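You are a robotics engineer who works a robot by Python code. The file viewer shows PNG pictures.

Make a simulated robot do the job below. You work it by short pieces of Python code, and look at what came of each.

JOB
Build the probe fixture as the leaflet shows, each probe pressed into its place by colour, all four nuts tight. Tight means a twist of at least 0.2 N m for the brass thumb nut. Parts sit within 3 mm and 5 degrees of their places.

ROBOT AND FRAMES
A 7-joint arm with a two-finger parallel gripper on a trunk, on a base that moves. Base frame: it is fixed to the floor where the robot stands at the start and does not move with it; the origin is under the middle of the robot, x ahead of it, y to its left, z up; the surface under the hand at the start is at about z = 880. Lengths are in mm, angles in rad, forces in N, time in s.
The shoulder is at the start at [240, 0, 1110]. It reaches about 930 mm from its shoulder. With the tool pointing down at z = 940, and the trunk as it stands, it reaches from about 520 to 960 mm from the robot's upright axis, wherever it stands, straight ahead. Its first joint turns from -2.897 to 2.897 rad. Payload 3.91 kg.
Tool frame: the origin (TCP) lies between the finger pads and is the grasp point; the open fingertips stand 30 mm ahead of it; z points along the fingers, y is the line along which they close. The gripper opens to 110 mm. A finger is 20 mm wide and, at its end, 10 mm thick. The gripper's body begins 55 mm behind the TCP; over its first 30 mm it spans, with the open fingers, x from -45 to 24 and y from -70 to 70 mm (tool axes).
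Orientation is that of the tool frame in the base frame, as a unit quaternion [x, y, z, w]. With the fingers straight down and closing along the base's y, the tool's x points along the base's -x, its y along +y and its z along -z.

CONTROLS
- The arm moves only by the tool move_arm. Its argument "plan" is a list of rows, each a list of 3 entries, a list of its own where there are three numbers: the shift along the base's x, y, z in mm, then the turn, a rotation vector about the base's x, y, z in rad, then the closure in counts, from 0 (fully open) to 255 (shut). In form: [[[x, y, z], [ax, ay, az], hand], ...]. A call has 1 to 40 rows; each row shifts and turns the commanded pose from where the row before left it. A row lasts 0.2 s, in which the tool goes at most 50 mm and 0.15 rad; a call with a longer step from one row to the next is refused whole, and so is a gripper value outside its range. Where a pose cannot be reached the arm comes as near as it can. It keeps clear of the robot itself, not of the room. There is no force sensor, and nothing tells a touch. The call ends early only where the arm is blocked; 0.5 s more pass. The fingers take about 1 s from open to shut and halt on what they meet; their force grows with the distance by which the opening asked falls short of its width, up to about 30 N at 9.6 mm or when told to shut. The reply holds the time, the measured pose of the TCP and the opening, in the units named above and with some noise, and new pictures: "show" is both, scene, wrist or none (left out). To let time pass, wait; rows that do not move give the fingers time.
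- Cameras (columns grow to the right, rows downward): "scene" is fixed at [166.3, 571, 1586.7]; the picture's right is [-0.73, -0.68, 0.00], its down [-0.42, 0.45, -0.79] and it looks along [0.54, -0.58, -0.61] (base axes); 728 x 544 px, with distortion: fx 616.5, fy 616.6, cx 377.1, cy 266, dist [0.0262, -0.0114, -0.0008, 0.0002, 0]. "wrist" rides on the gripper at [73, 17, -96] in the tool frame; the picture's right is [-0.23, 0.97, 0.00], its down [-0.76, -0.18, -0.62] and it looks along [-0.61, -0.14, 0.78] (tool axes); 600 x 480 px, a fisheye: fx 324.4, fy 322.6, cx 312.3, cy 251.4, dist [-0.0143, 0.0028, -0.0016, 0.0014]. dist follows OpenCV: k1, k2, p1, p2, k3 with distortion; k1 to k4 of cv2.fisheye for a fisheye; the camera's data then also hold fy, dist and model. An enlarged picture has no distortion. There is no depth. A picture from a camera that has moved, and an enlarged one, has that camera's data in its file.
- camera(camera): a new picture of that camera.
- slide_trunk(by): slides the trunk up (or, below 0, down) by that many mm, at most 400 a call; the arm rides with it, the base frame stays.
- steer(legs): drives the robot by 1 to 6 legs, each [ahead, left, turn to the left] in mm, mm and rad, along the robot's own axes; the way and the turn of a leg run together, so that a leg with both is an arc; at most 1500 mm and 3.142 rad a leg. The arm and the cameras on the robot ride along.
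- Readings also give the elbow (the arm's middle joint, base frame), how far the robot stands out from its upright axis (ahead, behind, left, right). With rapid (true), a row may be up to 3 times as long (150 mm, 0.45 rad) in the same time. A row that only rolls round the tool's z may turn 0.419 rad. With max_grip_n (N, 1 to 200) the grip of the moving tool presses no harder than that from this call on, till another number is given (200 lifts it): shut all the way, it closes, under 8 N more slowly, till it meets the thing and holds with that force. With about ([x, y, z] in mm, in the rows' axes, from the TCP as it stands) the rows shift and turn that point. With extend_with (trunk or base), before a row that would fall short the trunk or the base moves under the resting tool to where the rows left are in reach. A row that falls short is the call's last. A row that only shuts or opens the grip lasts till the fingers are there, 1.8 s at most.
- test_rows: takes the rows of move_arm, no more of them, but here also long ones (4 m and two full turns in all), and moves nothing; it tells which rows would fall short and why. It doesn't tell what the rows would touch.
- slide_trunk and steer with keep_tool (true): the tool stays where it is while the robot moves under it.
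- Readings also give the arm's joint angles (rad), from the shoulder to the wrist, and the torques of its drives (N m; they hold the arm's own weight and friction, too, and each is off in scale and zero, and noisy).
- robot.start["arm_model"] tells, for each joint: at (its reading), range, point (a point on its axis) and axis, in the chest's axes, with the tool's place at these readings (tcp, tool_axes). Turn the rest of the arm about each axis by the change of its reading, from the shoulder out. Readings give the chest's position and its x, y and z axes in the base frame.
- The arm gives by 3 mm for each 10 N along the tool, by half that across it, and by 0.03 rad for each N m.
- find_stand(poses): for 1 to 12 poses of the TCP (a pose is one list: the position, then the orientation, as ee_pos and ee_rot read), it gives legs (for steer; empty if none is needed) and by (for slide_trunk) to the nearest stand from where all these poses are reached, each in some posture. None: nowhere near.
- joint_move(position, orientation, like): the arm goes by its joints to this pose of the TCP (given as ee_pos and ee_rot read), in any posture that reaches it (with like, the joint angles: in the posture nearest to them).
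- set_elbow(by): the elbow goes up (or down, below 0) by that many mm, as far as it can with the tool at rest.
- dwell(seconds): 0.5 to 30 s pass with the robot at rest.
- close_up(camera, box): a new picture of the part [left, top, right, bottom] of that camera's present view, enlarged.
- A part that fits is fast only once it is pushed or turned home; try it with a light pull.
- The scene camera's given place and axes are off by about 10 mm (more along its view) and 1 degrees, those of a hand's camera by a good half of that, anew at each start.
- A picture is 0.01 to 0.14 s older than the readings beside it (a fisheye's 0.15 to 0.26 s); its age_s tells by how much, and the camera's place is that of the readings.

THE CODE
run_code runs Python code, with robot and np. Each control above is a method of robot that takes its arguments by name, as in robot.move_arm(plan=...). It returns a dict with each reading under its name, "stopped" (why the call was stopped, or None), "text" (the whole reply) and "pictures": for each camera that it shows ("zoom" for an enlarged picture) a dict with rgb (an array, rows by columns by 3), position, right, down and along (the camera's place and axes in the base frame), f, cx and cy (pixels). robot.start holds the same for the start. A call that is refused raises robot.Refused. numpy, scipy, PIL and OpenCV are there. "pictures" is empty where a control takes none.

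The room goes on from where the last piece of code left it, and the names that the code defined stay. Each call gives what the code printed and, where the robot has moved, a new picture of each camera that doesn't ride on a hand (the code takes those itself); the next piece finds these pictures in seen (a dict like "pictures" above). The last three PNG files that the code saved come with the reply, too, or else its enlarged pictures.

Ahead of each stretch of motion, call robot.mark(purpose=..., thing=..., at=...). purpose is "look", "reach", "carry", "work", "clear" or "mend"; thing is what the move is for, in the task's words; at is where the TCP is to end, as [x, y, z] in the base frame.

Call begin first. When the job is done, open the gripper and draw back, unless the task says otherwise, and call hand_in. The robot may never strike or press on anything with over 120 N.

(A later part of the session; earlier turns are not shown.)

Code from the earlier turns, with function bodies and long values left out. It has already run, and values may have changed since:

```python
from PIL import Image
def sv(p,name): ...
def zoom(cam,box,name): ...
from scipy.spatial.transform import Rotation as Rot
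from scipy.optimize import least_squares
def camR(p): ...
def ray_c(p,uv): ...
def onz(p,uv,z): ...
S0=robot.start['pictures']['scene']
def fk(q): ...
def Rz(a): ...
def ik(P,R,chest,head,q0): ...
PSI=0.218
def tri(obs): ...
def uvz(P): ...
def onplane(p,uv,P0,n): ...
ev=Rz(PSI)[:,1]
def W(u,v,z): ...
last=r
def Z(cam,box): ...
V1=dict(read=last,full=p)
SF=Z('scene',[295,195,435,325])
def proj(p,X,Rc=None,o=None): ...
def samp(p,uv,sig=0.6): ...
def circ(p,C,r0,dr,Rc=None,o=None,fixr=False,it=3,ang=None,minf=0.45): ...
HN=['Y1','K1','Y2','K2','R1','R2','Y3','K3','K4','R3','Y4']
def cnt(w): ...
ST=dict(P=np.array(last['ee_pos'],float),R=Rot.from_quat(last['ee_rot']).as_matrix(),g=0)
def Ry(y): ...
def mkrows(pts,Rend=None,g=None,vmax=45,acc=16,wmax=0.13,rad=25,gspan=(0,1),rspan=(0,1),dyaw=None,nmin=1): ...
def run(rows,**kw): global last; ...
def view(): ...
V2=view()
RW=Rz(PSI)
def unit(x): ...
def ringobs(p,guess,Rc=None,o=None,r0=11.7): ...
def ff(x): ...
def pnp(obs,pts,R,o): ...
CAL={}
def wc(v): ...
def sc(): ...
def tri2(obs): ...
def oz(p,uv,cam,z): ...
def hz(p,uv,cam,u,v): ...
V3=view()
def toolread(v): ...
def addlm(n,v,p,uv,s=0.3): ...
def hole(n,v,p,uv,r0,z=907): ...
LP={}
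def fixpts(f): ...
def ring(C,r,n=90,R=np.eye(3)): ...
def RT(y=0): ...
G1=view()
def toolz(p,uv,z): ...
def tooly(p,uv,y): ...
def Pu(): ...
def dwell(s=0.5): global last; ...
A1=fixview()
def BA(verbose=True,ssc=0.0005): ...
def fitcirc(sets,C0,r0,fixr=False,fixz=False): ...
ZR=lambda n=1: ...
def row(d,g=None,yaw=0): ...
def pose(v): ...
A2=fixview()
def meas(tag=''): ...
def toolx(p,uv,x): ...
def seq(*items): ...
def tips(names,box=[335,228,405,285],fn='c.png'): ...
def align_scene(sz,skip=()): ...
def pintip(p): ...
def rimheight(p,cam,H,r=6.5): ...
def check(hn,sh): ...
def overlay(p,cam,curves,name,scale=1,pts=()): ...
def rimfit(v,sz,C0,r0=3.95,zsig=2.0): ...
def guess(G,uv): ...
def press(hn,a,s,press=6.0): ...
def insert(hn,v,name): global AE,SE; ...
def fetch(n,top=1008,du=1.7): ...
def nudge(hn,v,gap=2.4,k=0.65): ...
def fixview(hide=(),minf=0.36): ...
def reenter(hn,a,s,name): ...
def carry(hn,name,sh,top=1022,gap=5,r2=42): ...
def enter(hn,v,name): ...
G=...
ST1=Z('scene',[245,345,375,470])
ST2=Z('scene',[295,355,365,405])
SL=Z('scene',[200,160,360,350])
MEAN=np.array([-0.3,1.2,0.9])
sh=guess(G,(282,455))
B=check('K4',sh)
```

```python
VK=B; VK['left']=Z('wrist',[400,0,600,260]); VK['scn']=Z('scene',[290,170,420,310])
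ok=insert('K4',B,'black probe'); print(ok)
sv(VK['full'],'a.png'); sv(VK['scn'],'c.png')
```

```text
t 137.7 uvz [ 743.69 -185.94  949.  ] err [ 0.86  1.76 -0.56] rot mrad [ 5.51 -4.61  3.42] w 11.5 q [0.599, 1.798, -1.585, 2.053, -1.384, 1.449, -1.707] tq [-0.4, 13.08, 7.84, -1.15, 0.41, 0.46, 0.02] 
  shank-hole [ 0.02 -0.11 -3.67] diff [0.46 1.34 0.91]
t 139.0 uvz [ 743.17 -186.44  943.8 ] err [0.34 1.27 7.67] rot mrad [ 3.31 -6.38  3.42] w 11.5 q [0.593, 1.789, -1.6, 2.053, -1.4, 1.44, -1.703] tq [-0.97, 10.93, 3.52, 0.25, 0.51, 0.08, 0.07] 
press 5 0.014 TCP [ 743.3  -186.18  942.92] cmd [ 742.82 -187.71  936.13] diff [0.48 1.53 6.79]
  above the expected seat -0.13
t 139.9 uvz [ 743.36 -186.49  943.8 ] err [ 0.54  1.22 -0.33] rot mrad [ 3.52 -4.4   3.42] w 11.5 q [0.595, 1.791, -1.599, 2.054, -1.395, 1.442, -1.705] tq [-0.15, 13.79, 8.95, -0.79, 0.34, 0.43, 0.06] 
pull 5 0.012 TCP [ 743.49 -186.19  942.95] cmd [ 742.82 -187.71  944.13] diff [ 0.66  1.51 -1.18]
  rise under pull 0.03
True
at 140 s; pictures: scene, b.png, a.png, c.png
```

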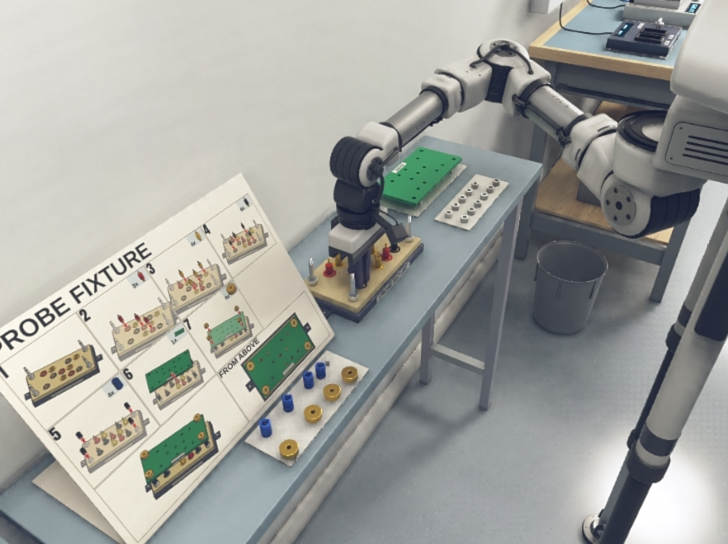

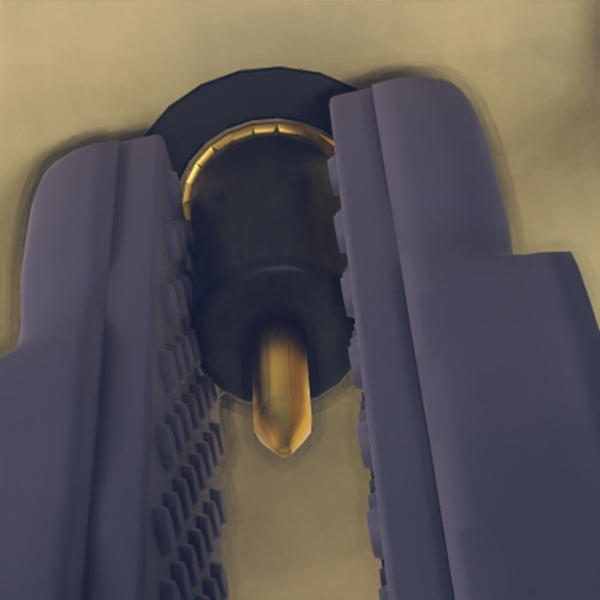

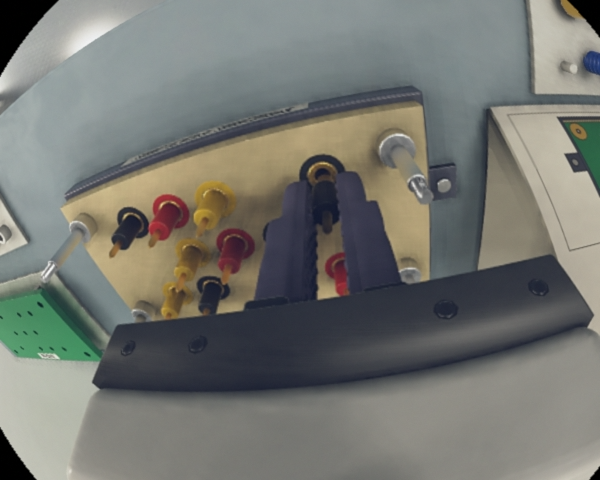

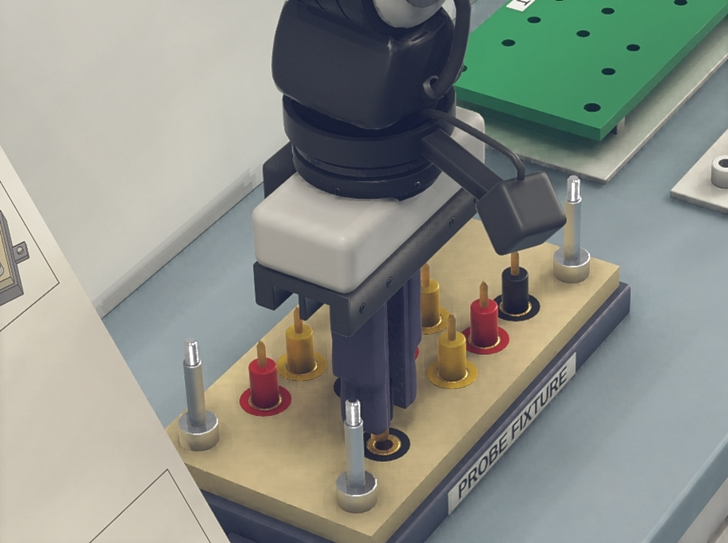

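```python
def intool(p,uv,v,axis,val):
    R,o=sc(); d=ray_c(p,uv)@R.T@v['Rt']; o=v['Rt'].T@(o-v['P']); return o+d*((val-o[axis])/d[:,axis])[:,None]
print('rail bottom',intool(VK['scn'],[(255,303),(347,336)],VK,2,-55))
print('rail x=24',intool(VK['scn'],[(347,336),(349,297),(355,245),(484,150),(484,120)],VK,0,24))
print('rail from wrist',toolz(VK['full'],[(93,383),(118,325),(553,255),(593,318)],-55),toolx(VK['full'],[(93,383),(118,325),(553,255),(593,318)],24))
print('back box',intool(VK['scn'],[(263,165),(263,195),(290,143)],VK,0,-45))
print('cam',intool(VK['scn'],[(487,190),(544,172),(565,220),(552,247),(497,254),(476,208)],VK,1,17),intool(VK['scn'],[(487,190),(544,172),(565,220),(552,247),(497,254),(476,208)],VK,1,30))
print('wrist radius',intool(VK['scn'],[(284,130),(447,130),(273,60),(460,60)],VK,2,-130))
# leaflet
print('leaf corner',tri2([(S0,(335,335),sc()),(V2['full'],(513,78),wc(V2)),(VK['full'],(489,107),wc(VK)),(V1['full'],(393,69),wc(V1))]))
sv(SL,'a.png'); sv(V1['tray'],'b.png'); sv(V2['postL'],'c.png')
```

```text
rail bottom [[-23.09  54.49 -55.  ]
 [ 21.73  54.82 -55.  ]]
rail x=24 [[ 24.    58.21 -58.07]
 [ 24.    55.57 -75.7 ]
 [ 24.    49.76 -97.26]
 [ 24.   -52.45 -84.54]
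 [ 24.   -52.45 -99.46]]
rail from wrist [[ -11.66 -102.05  -55.  ]
 [  22.69  -55.34  -55.  ]
 [  22.08   56.01  -55.  ]
 [ -13.49   86.92  -55.  ]] [[ 24.   -53.55 -74.75]
 [ 24.   -53.56 -56.24]
 [ 24.    54.29 -56.78]
 [ 24.    53.7  -75.32]]
back box [[-45.    12.28 -91.38]
 [-45.    13.71 -77.25]
 [-45.    -8.1  -90.93]]
cam [[  64.96   17.   -117.62]
 [  89.95   17.   -134.  ]
 [  99.47   17.   -115.1 ]
 [  94.08   17.   -100.6 ]
 [  69.54   17.    -88.77]
 [  59.99   17.   -107.53]] [[  72.35   30.   -127.52]
 [  96.86   30.   -143.59]
 [ 106.2    30.   -125.06]
 [ 100.91   30.   -110.84]
 [  76.84   30.    -99.23]
 [  67.48   30.   -117.62]]
wrist radius [[ -16.7    35.65 -130.  ]
 [  39.33    3.89 -130.  ]
 [ -50.59   -7.37 -130.  ]
 [  16.64  -45.38 -130.  ]]
leaf corner (array([726.96, -80.81, 884.57]), [0.23, 0.95, 0.53, 1.28])
at 140 s; pictures: a.png, b.png, c.png
```

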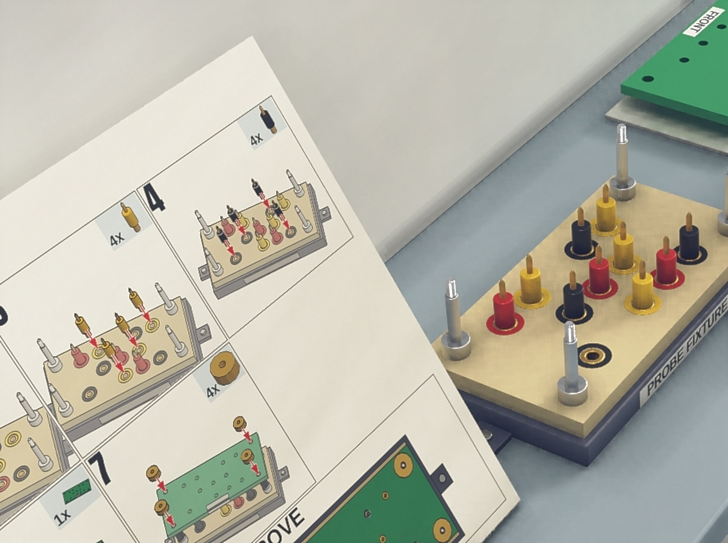

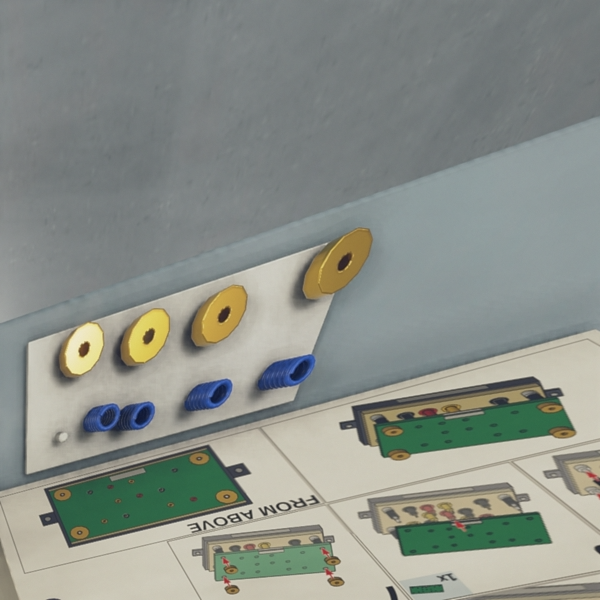

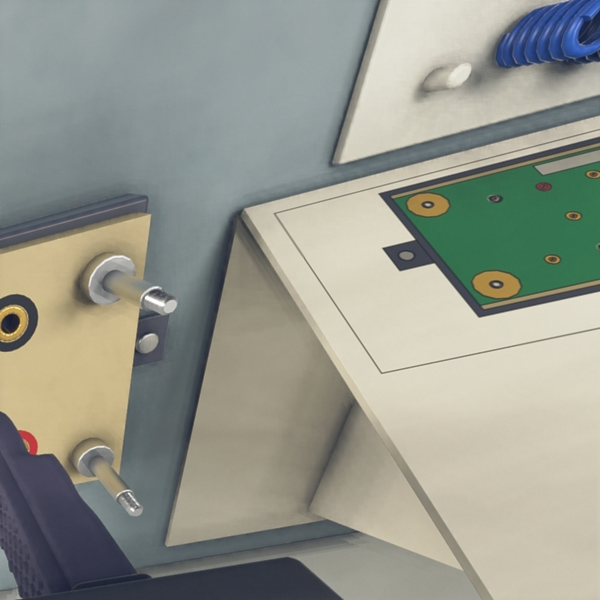

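```python
def planeof(p,a,b,cam):
    R,o=cam; d=ray_c(p,[a,b])@R.T; n=unit(np.cross(d[0],d[1])); return n,n@o
PL=[planeof(SL,(252,37),(520,502),sc()),planeof(V2['postL'],(245,209),(492,599),wc(V2)),planeof(VK['full'],(491,107),(557,253),wc(VK))]
for z in (885,950,1000,1050,1100,1140):
    A=np.array([n[:2] for n,d in PL]); b=np.array([d-n[2]*z for n,d in PL]); x=np.linalg.lstsq(A,b,rcond=None)[0]; print(z,uvz(np.r_[x,z]),A@x-b)
print('top corner',uvz(onplane(dict(SL,position=sc()[1],right=sc()[0][:,0],down=sc()[0][:,1],along=sc()[0][:,2]),[(252,37)],W(727,-81,885),ev)[0]))
print('lower edge',oz(S0,[(335,335),(240,440),(140,543)],sc(),884.5))
SPR=[]
for a,b in [((408,87),(105,417)),((356,128),(142,414)),((264,227),(218,393)),((168,335),(301,370))]:
    X,e=tri2([(ST1,a,sc()),(V1['tray'],b,wc(V1))]); print('spring',X,e); SPR.append(X)
NUT=[]
for a,b in [((536,119),(84,349)),((457,196),(148,337)),((375,289),(223,316)),((270,443),(345,261))]:
    X,e=tri2([(ST1,a,sc()),(V1['tray'],b,wc(V1))]); print('nut',X,e); NUT.append(X)
print('peg',tri2([(ST1,(440,65),sc()),(V1['tray'],(63,436),wc(V1)),(V2['postL'],(459,75),wc(V2))]))
print('tray corner',tri2([(ST1,(436,25),sc()),(V2['postL'],(336,163),wc(V2))]))
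for z in (906,908,910):
    c=circ(ST2,W(*oz(ST2,[(262,118)],sc(),z)[0]),8,1.5,*sc(),minf=0.2); print(z,None if c is None else (uvz(c[0]),c[1:]))
# posts
POST={n:CAL['pts']['R1']+Rz(PSI+CAL['fx'][3])@np.array([a*42,b*98,0]) for n,(a,b) in dict(BR=(1,-1),FR=(-1,-1),BL=(1,1),FL=(-1,1)).items()}
cur=[]
for n,P in POST.items(): print(n,uvz(P)); cur+=[(ring(P+[0,0,h],r,50),'cyan') for h,r in [(0,9),(10,9),(44,4),(55,2.3)]]
overlay(SF,sc(),cur,'a.png',scale=2)
```

```text
885 [728.06 -79.84 885.  ] [ 0.03 -0.21  0.21]
950 [765.47 -79.97 950.  ] [ 0.04 -0.27  0.28]
1000 [ 794.24  -80.07 1000.  ] [ 0.04 -0.33  0.33]
1050 [ 823.01  -80.17 1050.  ] [ 0.05 -0.38  0.39]
1100 [ 851.79  -80.27 1100.  ] [ 0.06 -0.43  0.44]
1140 [ 874.81  -80.35 1140.  ] [ 0.06 -0.47  0.48]
top corner [ 877.65  -81.   1143.56]
lower edge [[727.11 -80.65 884.5 ]
 [726.3  155.78 884.5 ]
 [732.74 327.42 884.5 ]]
spring [695.87   3.05 907.71] [0.62, 0.62]
spring [700.1   28.31 908.88] [0.26, 0.26]
spring [700.92  78.36 908.71] [0.45, 0.45]
spring [700.98 128.72 909.23] [0.12, 0.12]
nut [654.76 -12.84 899.2 ] [0.06, 0.06]
nut [659.25  29.03 898.74] [0.09, 0.09]
nut [660.63  74.85 898.8 ] [0.1, 0.1]
nut [653.74 139.53 899.23] [0.22, 0.22]
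peg (array([700.6 , -21.17, 894.18]), [0.1, 0.18, 0.09])
tray corner (array([720.25, -46.05, 882.23]), [0.03, 0.03])
906 (array([697.05,   3.15, 906.  ]), (np.float64(7.835225277804478), np.float64(0.6), 0.14719949575862787))
908 (array([695.88,   4.63, 908.  ]), (np.float64(7.804033667322198), np.float64(0.6), 0.1491715913803112))
910 (array([694.67,   6.09, 910.  ]), (np.float64(7.790903897596573), np.float64(0.5833333333333334), 0.14000941822059873))
BR [ 817.15 -344.18  909.49]
FR [ 733.16 -344.01  909.49]
BL [ 817.55 -148.18  909.49]
FL [ 733.55 -148.01  909.49]
at 140 s; pictures: a.png
```

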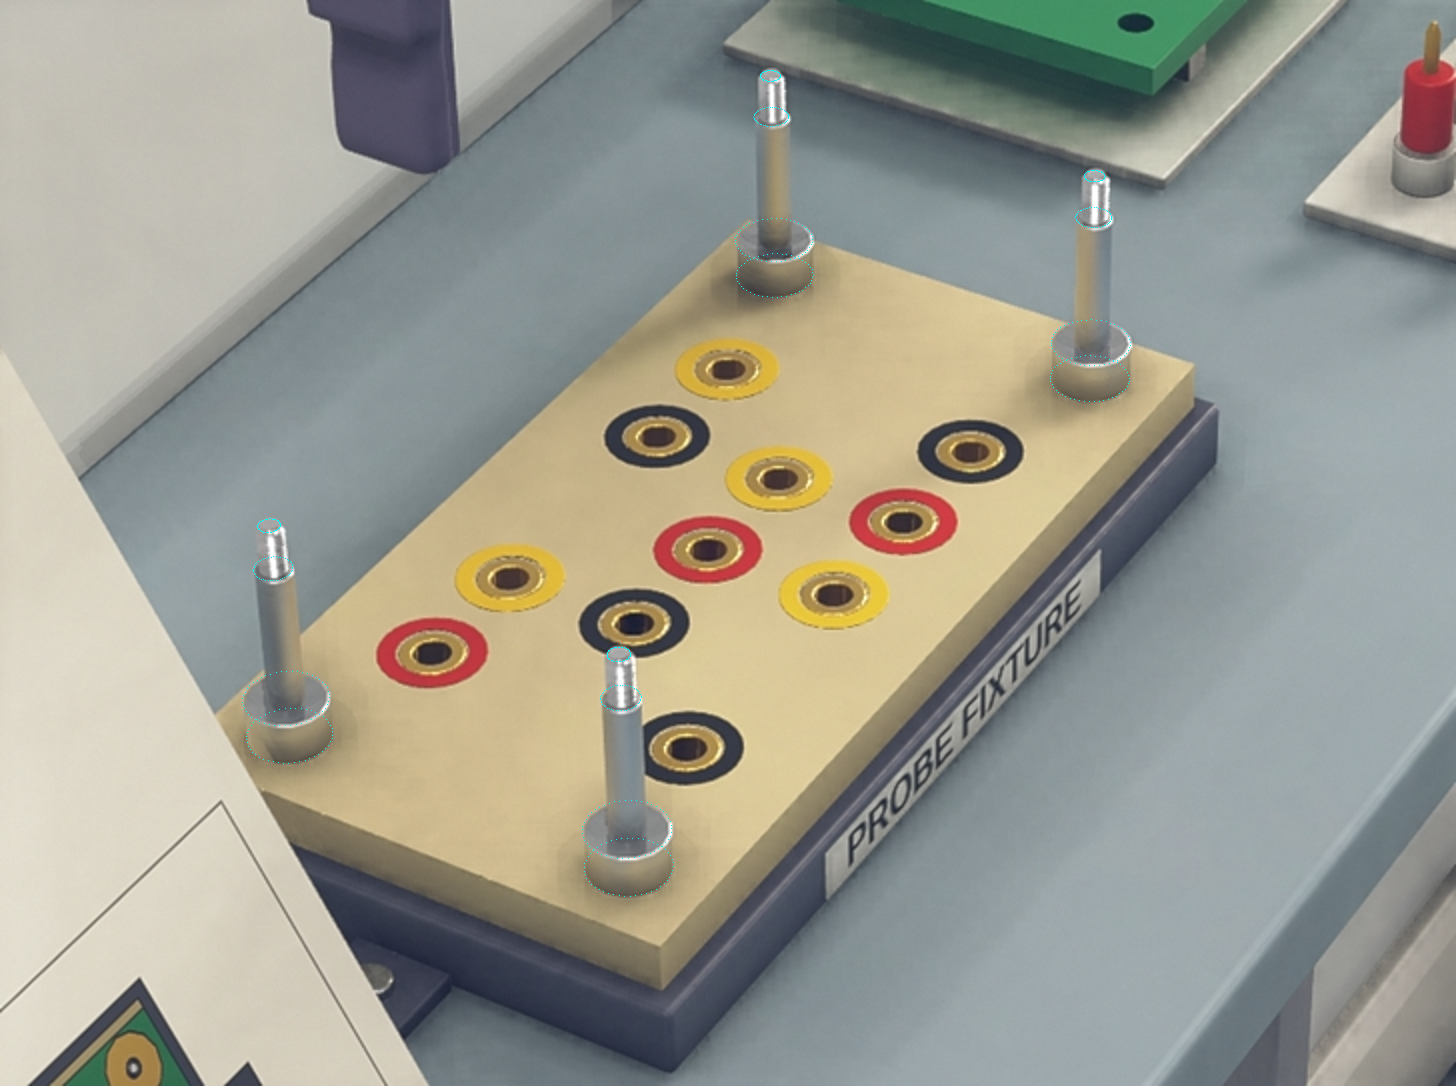

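```python
def box(x0,x1,y0,y1,z0,z1,n=5):
    g=np.meshgrid(np.linspace(x0,x1,n),np.linspace(y0,y1,n),np.linspace(z0,z1,n)); return np.stack([a.ravel() for a in g],1)
def handpts(w):
    an=np.linspace(0,2*np.pi,24,endpoint=False); cyl=lambda r,z:np.c_[r*np.cos(an),r*np.sin(an),0*an+z]
    return np.concatenate([box(-24,24,-54.5,54.5,-97,-55,9),box(-45,-24,-15,15,-95,-73),box(58,102,-4,38,-138,-86),box(30,60,0,30,-140,-115,3),
        box(-12,12,-w/2-16,w/2+16,-56,0,7),box(-10,10,-w/2-11,w/2+11,0,30,7),cyl(46,-100),cyl(46,-130),cyl(50,-150),cyl(68,-165),cyl(68,-205)])
def leafdist(X):
    "distance of bench-frame points from the leaflet and all behind it, and from the wall"
    nrm=unit([-1,0.575]); t=unit([0.575,1]); q=X[:,[0,2]]-[727,885]; a=q@nrm; s=q@t-300; dv=-80.5-X[:,1]
    d=np.sqrt(np.clip(a,0,None)**2+np.clip(s,0,None)**2+np.clip(dv,0,None)**2)+np.clip(np.maximum(np.maximum(a,s),dv),None,0)
    return d.min(),(928-X[:,0]).min()
def clear(rows,w=None,extra=None):
    P=ST['P'].copy(); R=ST['R'].copy(); out=[]
    for s,a,g in rows:
        ww=max(110*(1-g/255),16) if w is None else w; H=handpts(ww) if extra is None else np.r_[handpts(ww),extra]
        for k in range(3):
            P=P+np.array(s)/3; R=Rot.from_rotvec(np.array(a)/3).as_matrix()@R; out.append(leafdist((P+H@R.T)@RW))
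    return np.min(out,0)
c=Pu(); S=SPR[2]
rows=mkrows([W(c[0],c[1],1014),W(S[0]-1,S[1],1005),W(S[0]-1,S[1],924.5)],rad=[28,38],acc=14,g=cnt(30),gspan=(0.35,1))
print(clear(rows),robot.test_rows(plan=rows)['text'])
robot.mark(purpose='clear',thing='black probe',at=W(c[0],c[1],1014).tolist())
run(seq((0,0,-1.7),('g',cnt(18.6))))
robot.mark(purpose='reach',thing='spring',at=W(S[0],S[1],925).tolist())
rows=mkrows([W(c[0],c[1],1014),W(S[0],S[1]-0.5,1005),W(S[0],S[1]-0.5,924.5)],rad=[28,38],acc=14,g=cnt(30),gspan=(0.35,1))
run(seq(rows,3))
G=view(); G['P'],G['Rt']=toolread(G); G['near']=Z('wrist',[280,160,380,260]); sv(G['near'],'a.png'); sv(G['full'],'b.png'); G['sc']=Z('scene',[255,345,335,420]); sv(G['sc'],'c.png')
```

```text
[ 19.48 117.51] every row is in reach
t 140.9 uvz [ 742.45 -187.82  941.8 ] err [-0.37 -0.11 -0.63] rot mrad [0.2  2.   1.43] w 18.2 q [0.595, 1.787, -1.6, 2.049, -1.391, 1.445, -1.71] tq [-0.78, 14.55, 9.35, -1.99, -0.01, 0.05, 0.04] 
t 144.0 uvz [699.05  78.16 927.  ] err [-1.87  0.31  2.5 ] rot mrad [-2.22 -1.76  1.43] w 30.6 q [-0.15, 1.756, -1.709, 1.541, -1.386, 1.442, -1.482] tq [-0.66, 18.76, 9.53, -1.54, -0.05, -0.07, 0.01]
at 144 s; pictures: scene, a.png, b.png, c.png
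```

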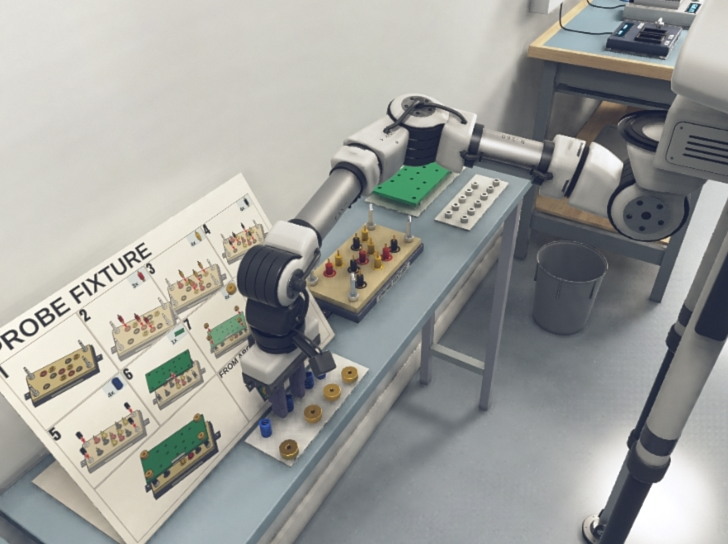

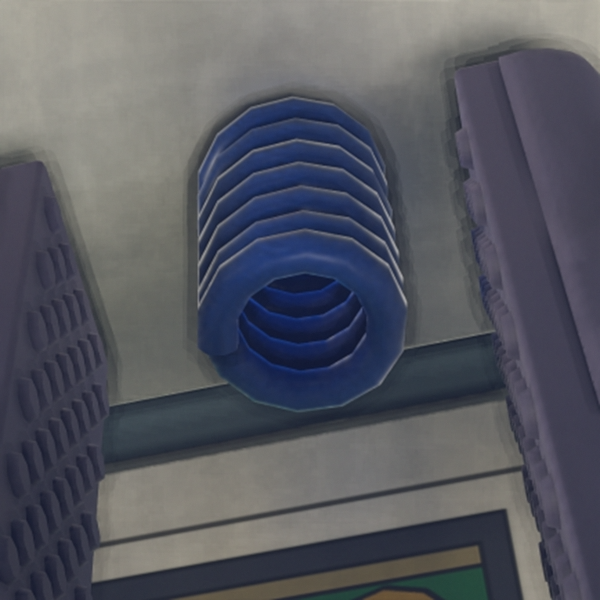

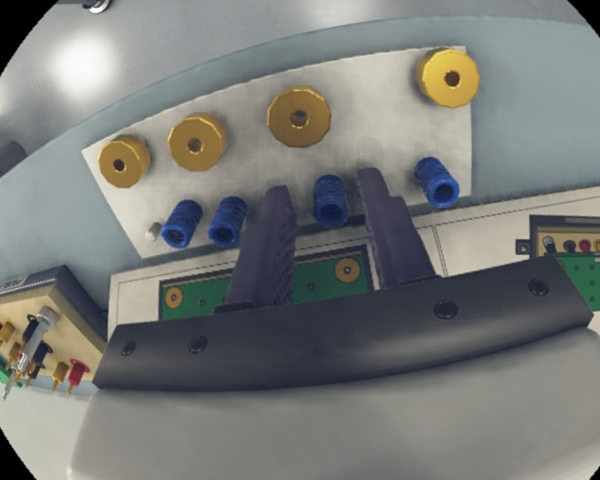

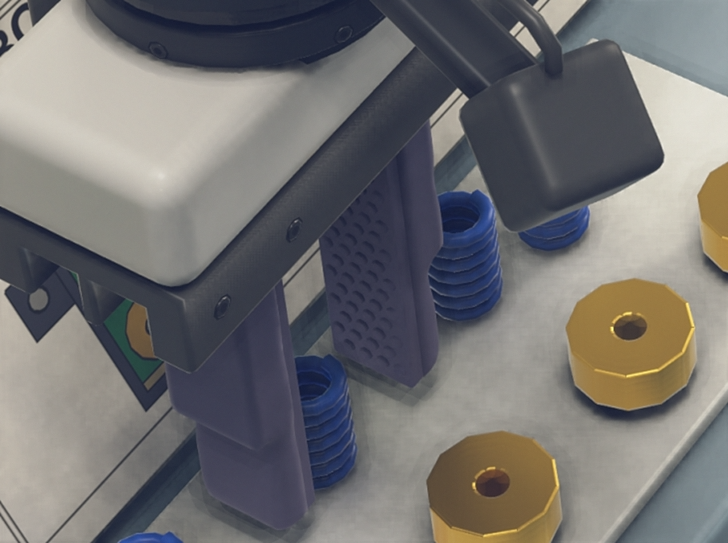

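```python
VT=G; VT['obs']={}
VT['nutR']=Z('wrist',[90,100,240,250]); VT['nutM']=Z('wrist',[250,70,350,170]); VT['nutL']=Z('wrist',[400,35,500,215]); VT['spr']=Z('wrist',[135,170,255,270])
o=Image.new('RGB',(1200,1200))
for i,k in enumerate(['nutR','nutM','nutL','spr']): o.paste(Image.fromarray(VT[k]['rgb']),(600*(i%2),600*(i//2)))
o.save('a.png')
for z in (16,18,20):
    C=toolz(G['near'],[(302,320)],z)[0]; c=circ(G['near'],G['P']+G['Rt']@C,4.9,1.0,*wc(G),minf=0.3); print(z,C,None if c is None else (G['Rt'].T@(c[0]-G['P']),c[1:]))
print(tri2([(ST1,(264,227),sc()),(G['near'],(302,320),wc(G))]))
```

```text
16 [-0.33  1.81 16.  ] (array([-0.57,  1.81, 16.  ]), (np.float64(4.21497829982652), np.float64(0.8083333333333333), 0.1481824361687269))
18 [-1.56  1.64 18.  ] (array([-1.8 ,  1.65, 18.  ]), (np.float64(4.286725530030834), np.float64(0.7833333333333333), 0.14331585968643795))
20 [-2.79  1.48 20.  ] (array([-3.04,  1.49, 20.  ]), (np.float64(4.357940037844977), np.float64(0.7666666666666667), 0.14029543896570518))
(array([699.75,  79.93, 910.97]), [0.25, 0.25])
at 144 s; pictures: a.png
```

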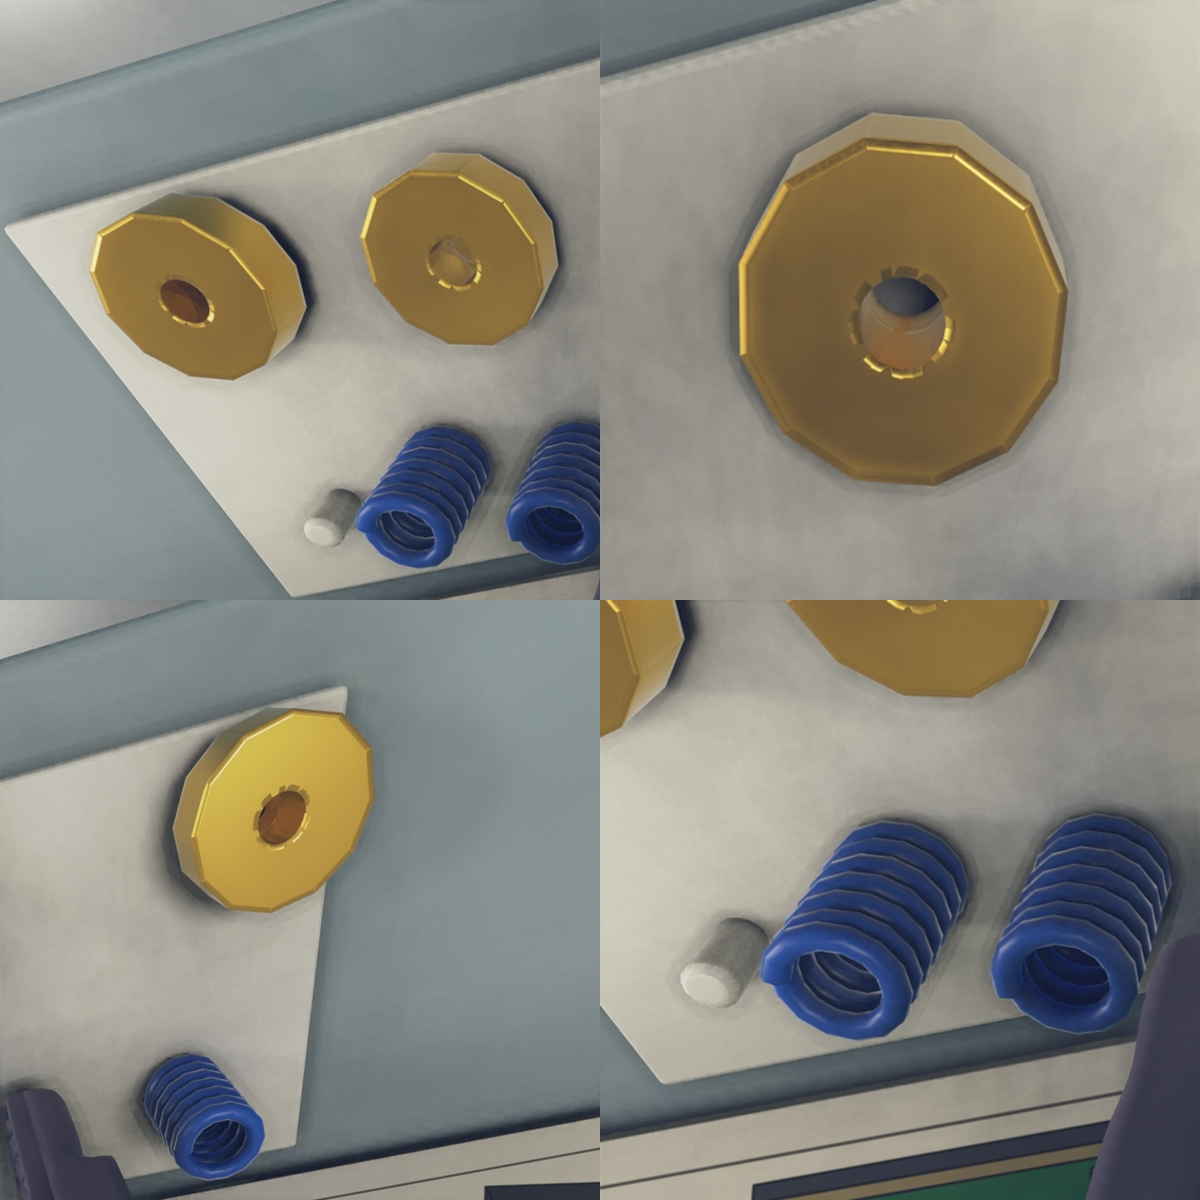

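```python
for n,a,b,(k,c) in [('n1',(536,119),(84,349),('nutR',(186,301))),('n2',(457,196),(148,337),('nutR',(453,262))),('n3',(375,289),(223,316),('nutM',(302,321))),('n4',(270,443),(345,261),('nutL',(283,217))),
                    ('peg',(440,65),(63,436),('spr',(105,384))),('s1',(408,87),(105,417),('spr',(237,380))),('s2',(356,128),(142,414),('spr',(465,376))),('s4',(168,335),(301,370),('nutL',(220,542)))]:
    sg=0.25 if n[0]!='s' else 0.5
    addlm(n,None,ST1,a,sg); addlm(n,V1,V1['tray'],b,2*sg); addlm(n,VT,VT[k],c,sg)
for v in (G1,A1,A2,VT,VK): v['sp']=0.8; v['sr']=0.002
VIEWS=[V1,V2,V3,G1,A1,A2,VK,VT]; old=dict(CAL); BA()
for n in ['n1','n2','n3','n4','peg','s1','s2','s4']: print(n,uvz(LP[n]))
print(uvz(VT['P']),tri2([(ST1,(264,227),sc()),(G['near'],(302,320),wc(G))]))
print(old['t'],uvz(old['pts']['R1']))
```

```text
mount [-2.87 -7.8   4.35] [  71.69   11.39 -101.23] sd [1.13 1.38 1.31] [0.29 0.21 0.44] 
scene [12.23 -4.72 -0.62] [  7.28 -12.99   6.26] 
fix [ 775.01 -246.12  909.57] -2.6495667288235785 scale 1.0000418301546627 0.00048653753668472286 sd [0.46 0.38 0.58] 1.607916756228785 fg [9.82 1.04] rms 0.6030413483249535
   view [-0.39 -0.41  0.85] [-0.42 -0.56  1.3 ]
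   view [-0.62 -2.59 -0.67] [0.33 1.88 2.01]
   view [-1.04 -2.97  0.63] [-1.38  1.78  1.28]
   view [-0.01 -0.07  0.6 ] [-1.14  0.26  0.19]
   view [-0.45  0.51  0.44] [ 0.08 -0.1   0.04]
   view [-0.96  0.25  0.83] [-0.31 -0.03  0.07]
   view [-0.4   0.82  0.44] [1.01 0.55 0.15]
   view [ 0.92 -0.13 -0.67] [ 0.42 -0.54 -1.16]
n1 [654.62 -12.75 899.33]
n2 [658.9   29.19 899.07]
n3 [660.17  75.19 899.19]
n4 [653.57 139.84 899.67]
peg [700.25 -21.08 894.72]
s1 [696.04   3.54 907.71]
s2 [700.12  28.94 909.18]
s4 [700.51 129.07 909.71]
[699.47  77.63 925.84] (array([700.09,  79.41, 910.12]), [0.32, 0.32])
[  71.74   11.41 -101.19] [ 775.35 -246.1   909.49]
at 144 s; pictures: none, as the robot has not moved
```

```python
POST={n:CAL['pts']['R1']+Rz(PSI+CAL['fx'][3])@np.array([a*42,b*98,0]) for n,(a,b) in dict(BR=(1,-1),FR=(-1,-1),BL=(1,1),FL=(-1,1)).items()}
run(seq((0.7,1.6,-0.5),('g',255),1))
G=view(); G['P'],G['Rt']=toolread(G); G['near']=Z('wrist',[280,160,380,260]); sv(G['near'],'b.png')
c=Pu(); T=uvz(POST['BL'])+[0.3,-0.8,55+5+43-1]
rows=mkrows([W(c[0],c[1],1000),W(735,-120,1026),W(T[0]-12,T[1]-2,1026),W(*T)],rad=[40,40,12],acc=14)
print(clear(rows),robot.test_rows(plan=rows)['text'])
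if 12<last['gripper_width']<17 and clear(rows)[0]>10:
    robot.mark(purpose='carry',thing='spring',at=W(T[0],T[1],963).tolist())
    run(seq(rows,3))
    B=fixview(); print(len(B['obs']),pose(B),uvz(B['P']),uvz(B['P'])-Pu()); B['near']=Z('wrist',[280,160,380,260]); sv(B['near'],'a.png')
    a=proj(S0,POST['BL']+[0,0,58],*sc())[0]; B['sz']=Z('scene',[a[0]-10,a[1]-8,a[0]+10,a[1]+8]); sv(B['sz'],'c.png')
```

```text
t 145.1 uvz [700.6   80.07 926.7 ] err [-1.02  0.62  2.7 ] rot mrad [-2.22 -1.76  1.43] w 14.7 q [-0.157, 1.754, -1.709, 1.529, -1.384, 1.443, -1.487] tq [-0.76, 18.39, 10.18, -1.32, 0.02, -0.13, 0.07] 
[13.99 42.76] every row is in reach
t 148.0 uvz [ 818.2  -150.11 1012.5 ] err [ 0.63 -1.08  0.93] rot mrad [-2.22 -1.76  1.43] w 14.7 q [0.438, 1.831, -1.52, 1.71, -1.309, 1.581, -1.868] tq [-0.93, 16.63, 9.6, -2.4, 0.03, -0.04, 0.09] 
11 0.02198903440753769 [ 816.98 -150.56 1012.48] [-0.59 -1.53  0.91]
at 148 s; pictures: scene, b.png, a.png, c.png
```

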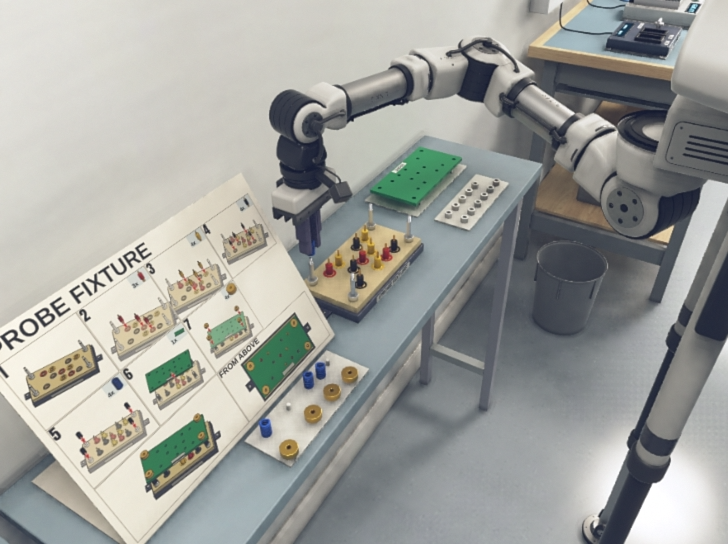

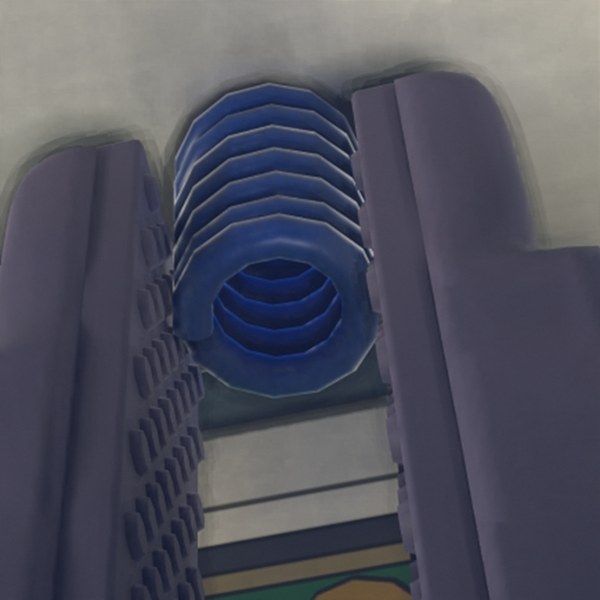

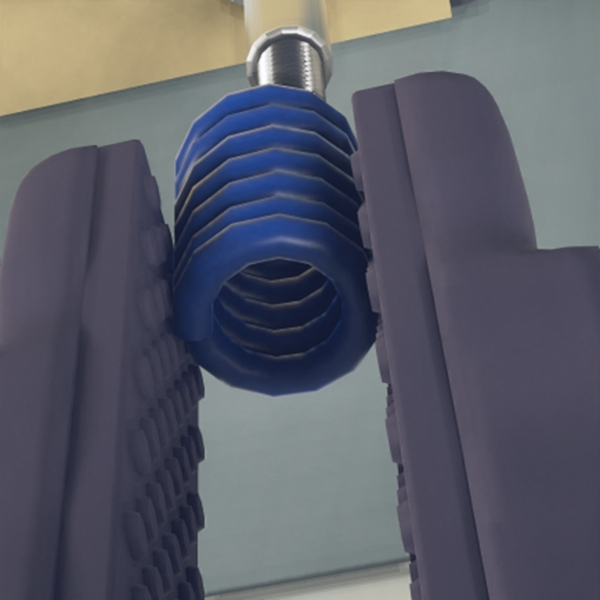

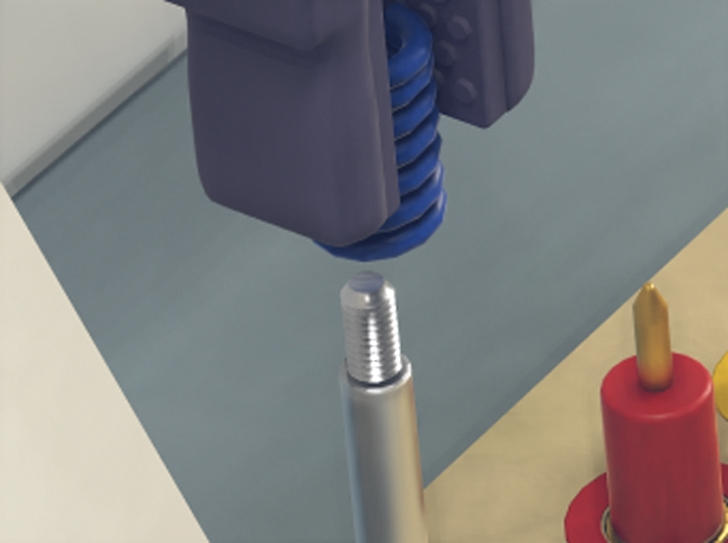

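```python
def raysW(p,uv,cam): return [(cam[1],d) for d in ray_c(p,uv)@cam[0].T]
AN=np.linspace(0,2*np.pi,240,endpoint=False); CIR=np.c_[np.cos(AN),np.sin(AN),0*AN]
def torusfit(rays,C0,Rm_=6.0,rw=1.75,fixz=None):
    def f(x):
        C=np.array([x[0],x[1],x[2] if fixz is None else fixz]); X=C+Rm_*CIR
        return np.r_[[np.linalg.norm(np.cross(X-o,d),axis=1).min()-rw for o,d in rays],1e-3*(x[2]-C0[2])]
    s=least_squares(f,C0); return s.x,s.fun
B['sz']['cx']+=1.35; B['sz']['cy']+=0.9
rs=raysW(B['near'],[(176,160),(192,120),(228,93),(272,85),(315,93),(345,125)],wc(B))+raysW(B['sz'],[(316,242),(335,256),(372,260),(412,251),(440,228),(446,200)],sc())
C,e=torusfit(rs,B['P']+B['Rt']@np.array([0,0,41.])); print(B['Rt'].T@(C-B['P']),e,'rel post',uvz(C-POST['BL']))
rs=raysW(B['near'],[(173,300),(187,255),(226,223),(277,214),(327,223),(364,250),(377,310),(365,358),(325,387),(278,395),(230,385)],wc(B))
C2,e=torusfit(rs,B['P']+B['Rt']@np.array([0,0,18.]),fixz=C[2]+23.0); C2[2]=C[2]+23; print(B['Rt'].T@(C2-B['P']),e)
print('post top in scene',hz(B['sz'],[(367,282)],sc(),*uvz(POST['BL'])[:2]))
overlay(B['near'],wc(B),[(ring(POST['BL']+[0,0,44],4,120),'red'),(ring(C,7.8,150),'cyan'),(ring(C2,7.8,150),'cyan')],'a.png')
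overlay(B['sz'],sc(),[(ring(POST['BL']+[0,0,44],4,120),'red'),(ring(POST['BL']+[0,0,55],2.1,60),'red'),(ring(C,7.8,150),'cyan'),(ring(C2,7.8,150),'cyan')],'b.png')
```

```text
[ 0.05 -0.09 39.2 ] [-0.04  0.09  0.02 -0.04  0.2  -0.14 -0.03  0.17 -0.06 -0.09 -0.09  0.03  0.  ] rel post [-0.22 -2.47 63.71]
[ 1.05  0.16 16.2 ] [-0.15  0.02 -0.05 -0.29 -0.16 -0.01 -0.34  0.17 -0.02 -0.27 -0.35  0.  ]
post top in scene [[965.18  -0.09]]
at 148 s; pictures: a.png, b.png
```

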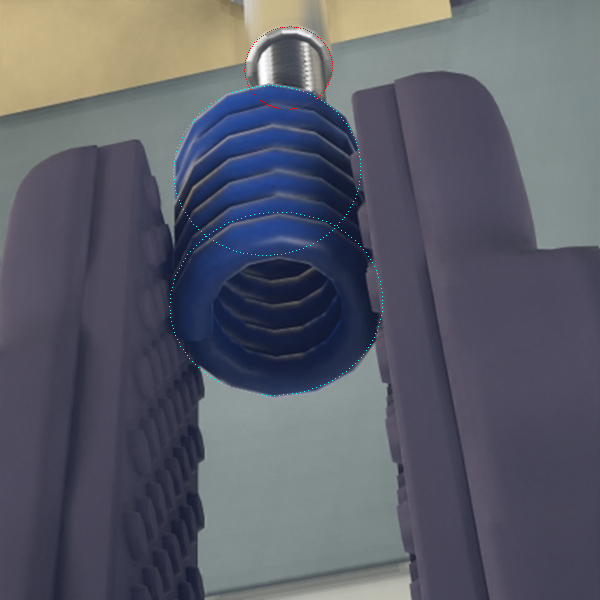

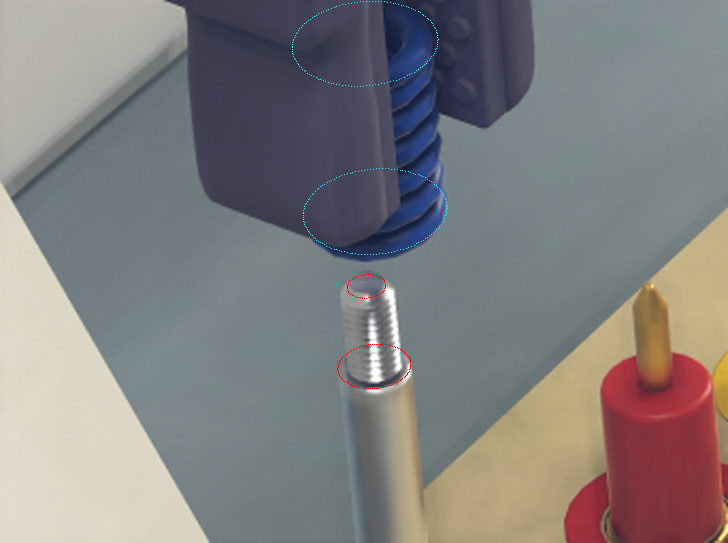

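```python
def rel(pn,sh,v=None):
    if v is None: v=fixview(); pose(v)
    s=uvz(v['P']+v['Rt']@sh-POST[pn]); print('  rings',len(v['obs']),'part-post',s,'diff',uvz(v['P'])-Pu()); return v,s
def spring_on(pn,v,sh):
    v,s=rel(pn,sh,v); d=-s[:2]+0.35*(uvz(v['P'])-Pu()-MEAN)[:2]
    robot.mark(purpose='carry',thing='spring',at=(v['P']+W(-s[0],-s[1],10.5-s[2])).tolist())
    h=s[2]-48
    run(seq((d[0],d[1],-min(2,h/4)),(0,0,-(h-min(2,h/4))*0.55),(0,0,-(h-min(2,h/4))*0.45),2)); v,s1=rel(pn,sh)
    if s1[2]>51.5: print('NOT ON STUD'); return v,s1,False
    run(seq((-s1[0],-s1[1],-1),(0,0,-3.5),(0,0,-4),2)); v,s2=rel(pn,sh)
    if s2[2]>s1[2]-6.8: print('HELD UP AT THE SHOULDER'); return v,s2,False
    c=Pu(); run(seq(mkrows([W(c[0]-s2[0]*0.5,c[1]-s2[1]*0.5,c[2]-(s2[2]-10.6))],acc=6),2)); v,s3=rel(pn,sh)
    return v,s3,s3[2]<12.5
SHS=np.array([0.1,-0.05,41.7]); MEAN=np.array([-0.5,0.5,1.0])
v,s,ok=spring_on('BL',B,SHS); print(ok)
sv(Z('wrist',[280,140,380,260]),'a.png'); sv(Z('scene',[295,250,335,290]),'b.png')
```

```text
rings 11 part-post [-0.26 -2.44 61.21] diff [-0.59 -1.53  0.91]
t 149.1 uvz [ 817.88 -146.46 1000.2 ] err [0.09 0.85 1.83] rot mrad [-2.22 -1.76  1.43] w 14.7 q [0.428, 1.815, -1.539, 1.714, -1.328, 1.564, -1.859] tq [-0.57, 16.01, 9.97, -1.98, -0.04, -0.02, 0.02] 
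  rings 11 part-post [-0.54  1.84 49.24] diff [-1.15  1.01  2.14]
t 150.2 uvz [ 818.64 -147.65  991.2 ] err [0.31 1.5  1.33] rot mrad [-2.22 -1.76  1.43] w 14.7 q [0.433, 1.803, -1.552, 1.723, -1.342, 1.552, -1.859] tq [-0.61, 16.57, 9.8, -1.99, 0.02, -0.01, -0.03] 
  rings 11 part-post [-0.16 -0.31 39.69] diff [-1.26  0.68  1.1 ]
t 151.7 uvz [ 817.54 -148.02  962.4 ] err [-0.88  0.97  1.63] rot mrad [-0.24 -1.98  1.43] w 14.7 q [0.431, 1.768, -1.593, 1.735, -1.384, 1.513, -1.85] tq [-0.29, 16.4, 9.66, -1.68, -0.19, -0.01, 0.09] 
  rings 10 part-post [ 0.54 -0.08  9.82] diff [-0.64  0.73  0.32]
True
at 152 s; pictures: scene, a.png, b.png
```

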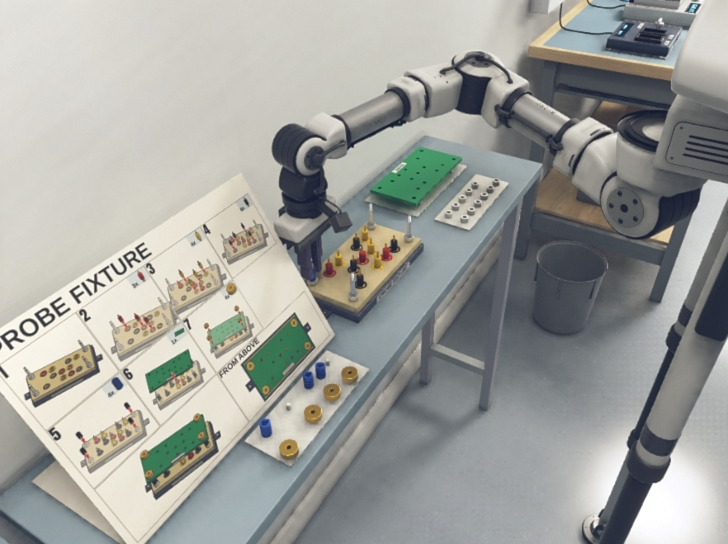

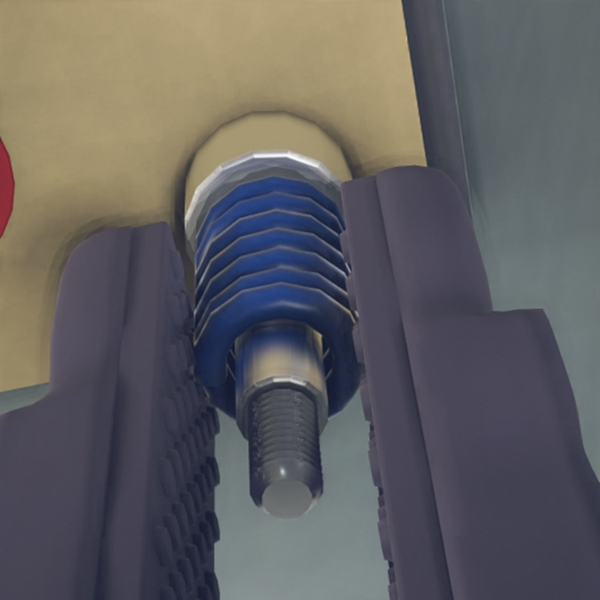

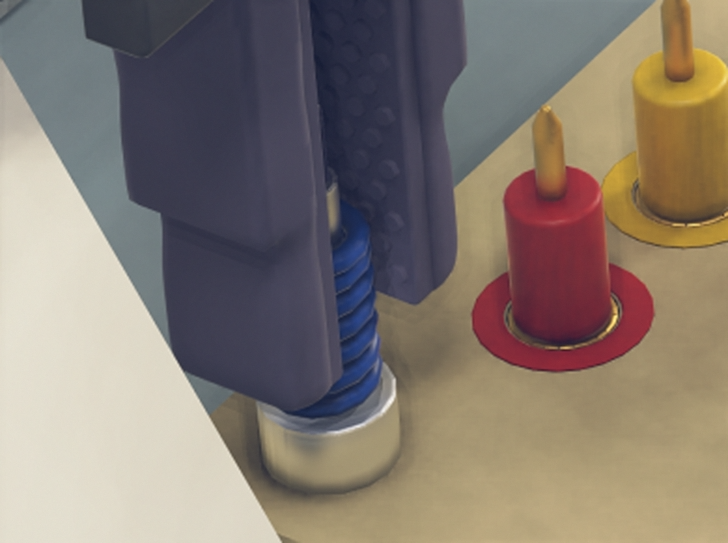

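```python
def getspring(S,via,yaw=0,w=30):
    c=Pu(); robot.mark(purpose='clear',thing='spring',at=W(c[0],c[1],1010).tolist())
    rows0=seq(('g',cnt(24)))
    run(rows0); robot.mark(purpose='reach',thing='spring',at=W(S[0],S[1],925).tolist())
    rows=mkrows([W(c[0],c[1],1014)]+[W(*x) for x in via]+[W(S[0]+0.8,S[1]-0.5,1000),W(S[0]+0.8,S[1]-0.5,923.5)],RT(yaw),rad=[26]+[40]*len(via)+[38],acc=14,g=cnt(w),gspan=(0.35,1),rspan=(0.16,0.84))
    cl=clear(rows); print('clearance',cl); assert cl[0]>8
    run(seq(rows,2)); G=view(); G['P'],G['Rt']=toolread(G); G['near']=Z('wrist',[280,160,380,260]); sv(G['near'],'a.png'); return G
G=getspring(uvz(LP['s4']),[(738,-125,1014)])
sv(Z('scene',[295,250,335,290]),'b.png')
```

```text
t 152.5 uvz [ 817.71 -148.16  962.3 ] err [-0.7   0.83  1.53] rot mrad [-0.24 -1.98  1.43] w 24.0 q [0.431, 1.768, -1.593, 1.735, -1.384, 1.515, -1.85] tq [-0.36, 16.82, 9.95, -1.42, 0.0, -0.14, 0.13] 
clearance [ 9.71 41.92]
t 155.6 uvz [703.66 132.25 924.5 ] err [2.35 3.67 1.  ] rot mrad [-0.45 -3.96  1.43] w 29.9 q [-0.305, 1.726, -1.716, 1.326, -1.389, 1.47, -1.536] tq [-0.39, 19.42, 9.43, -1.47, -0.04, -0.15, 0.05]
at 156 s; pictures: scene, a.png, b.png
```

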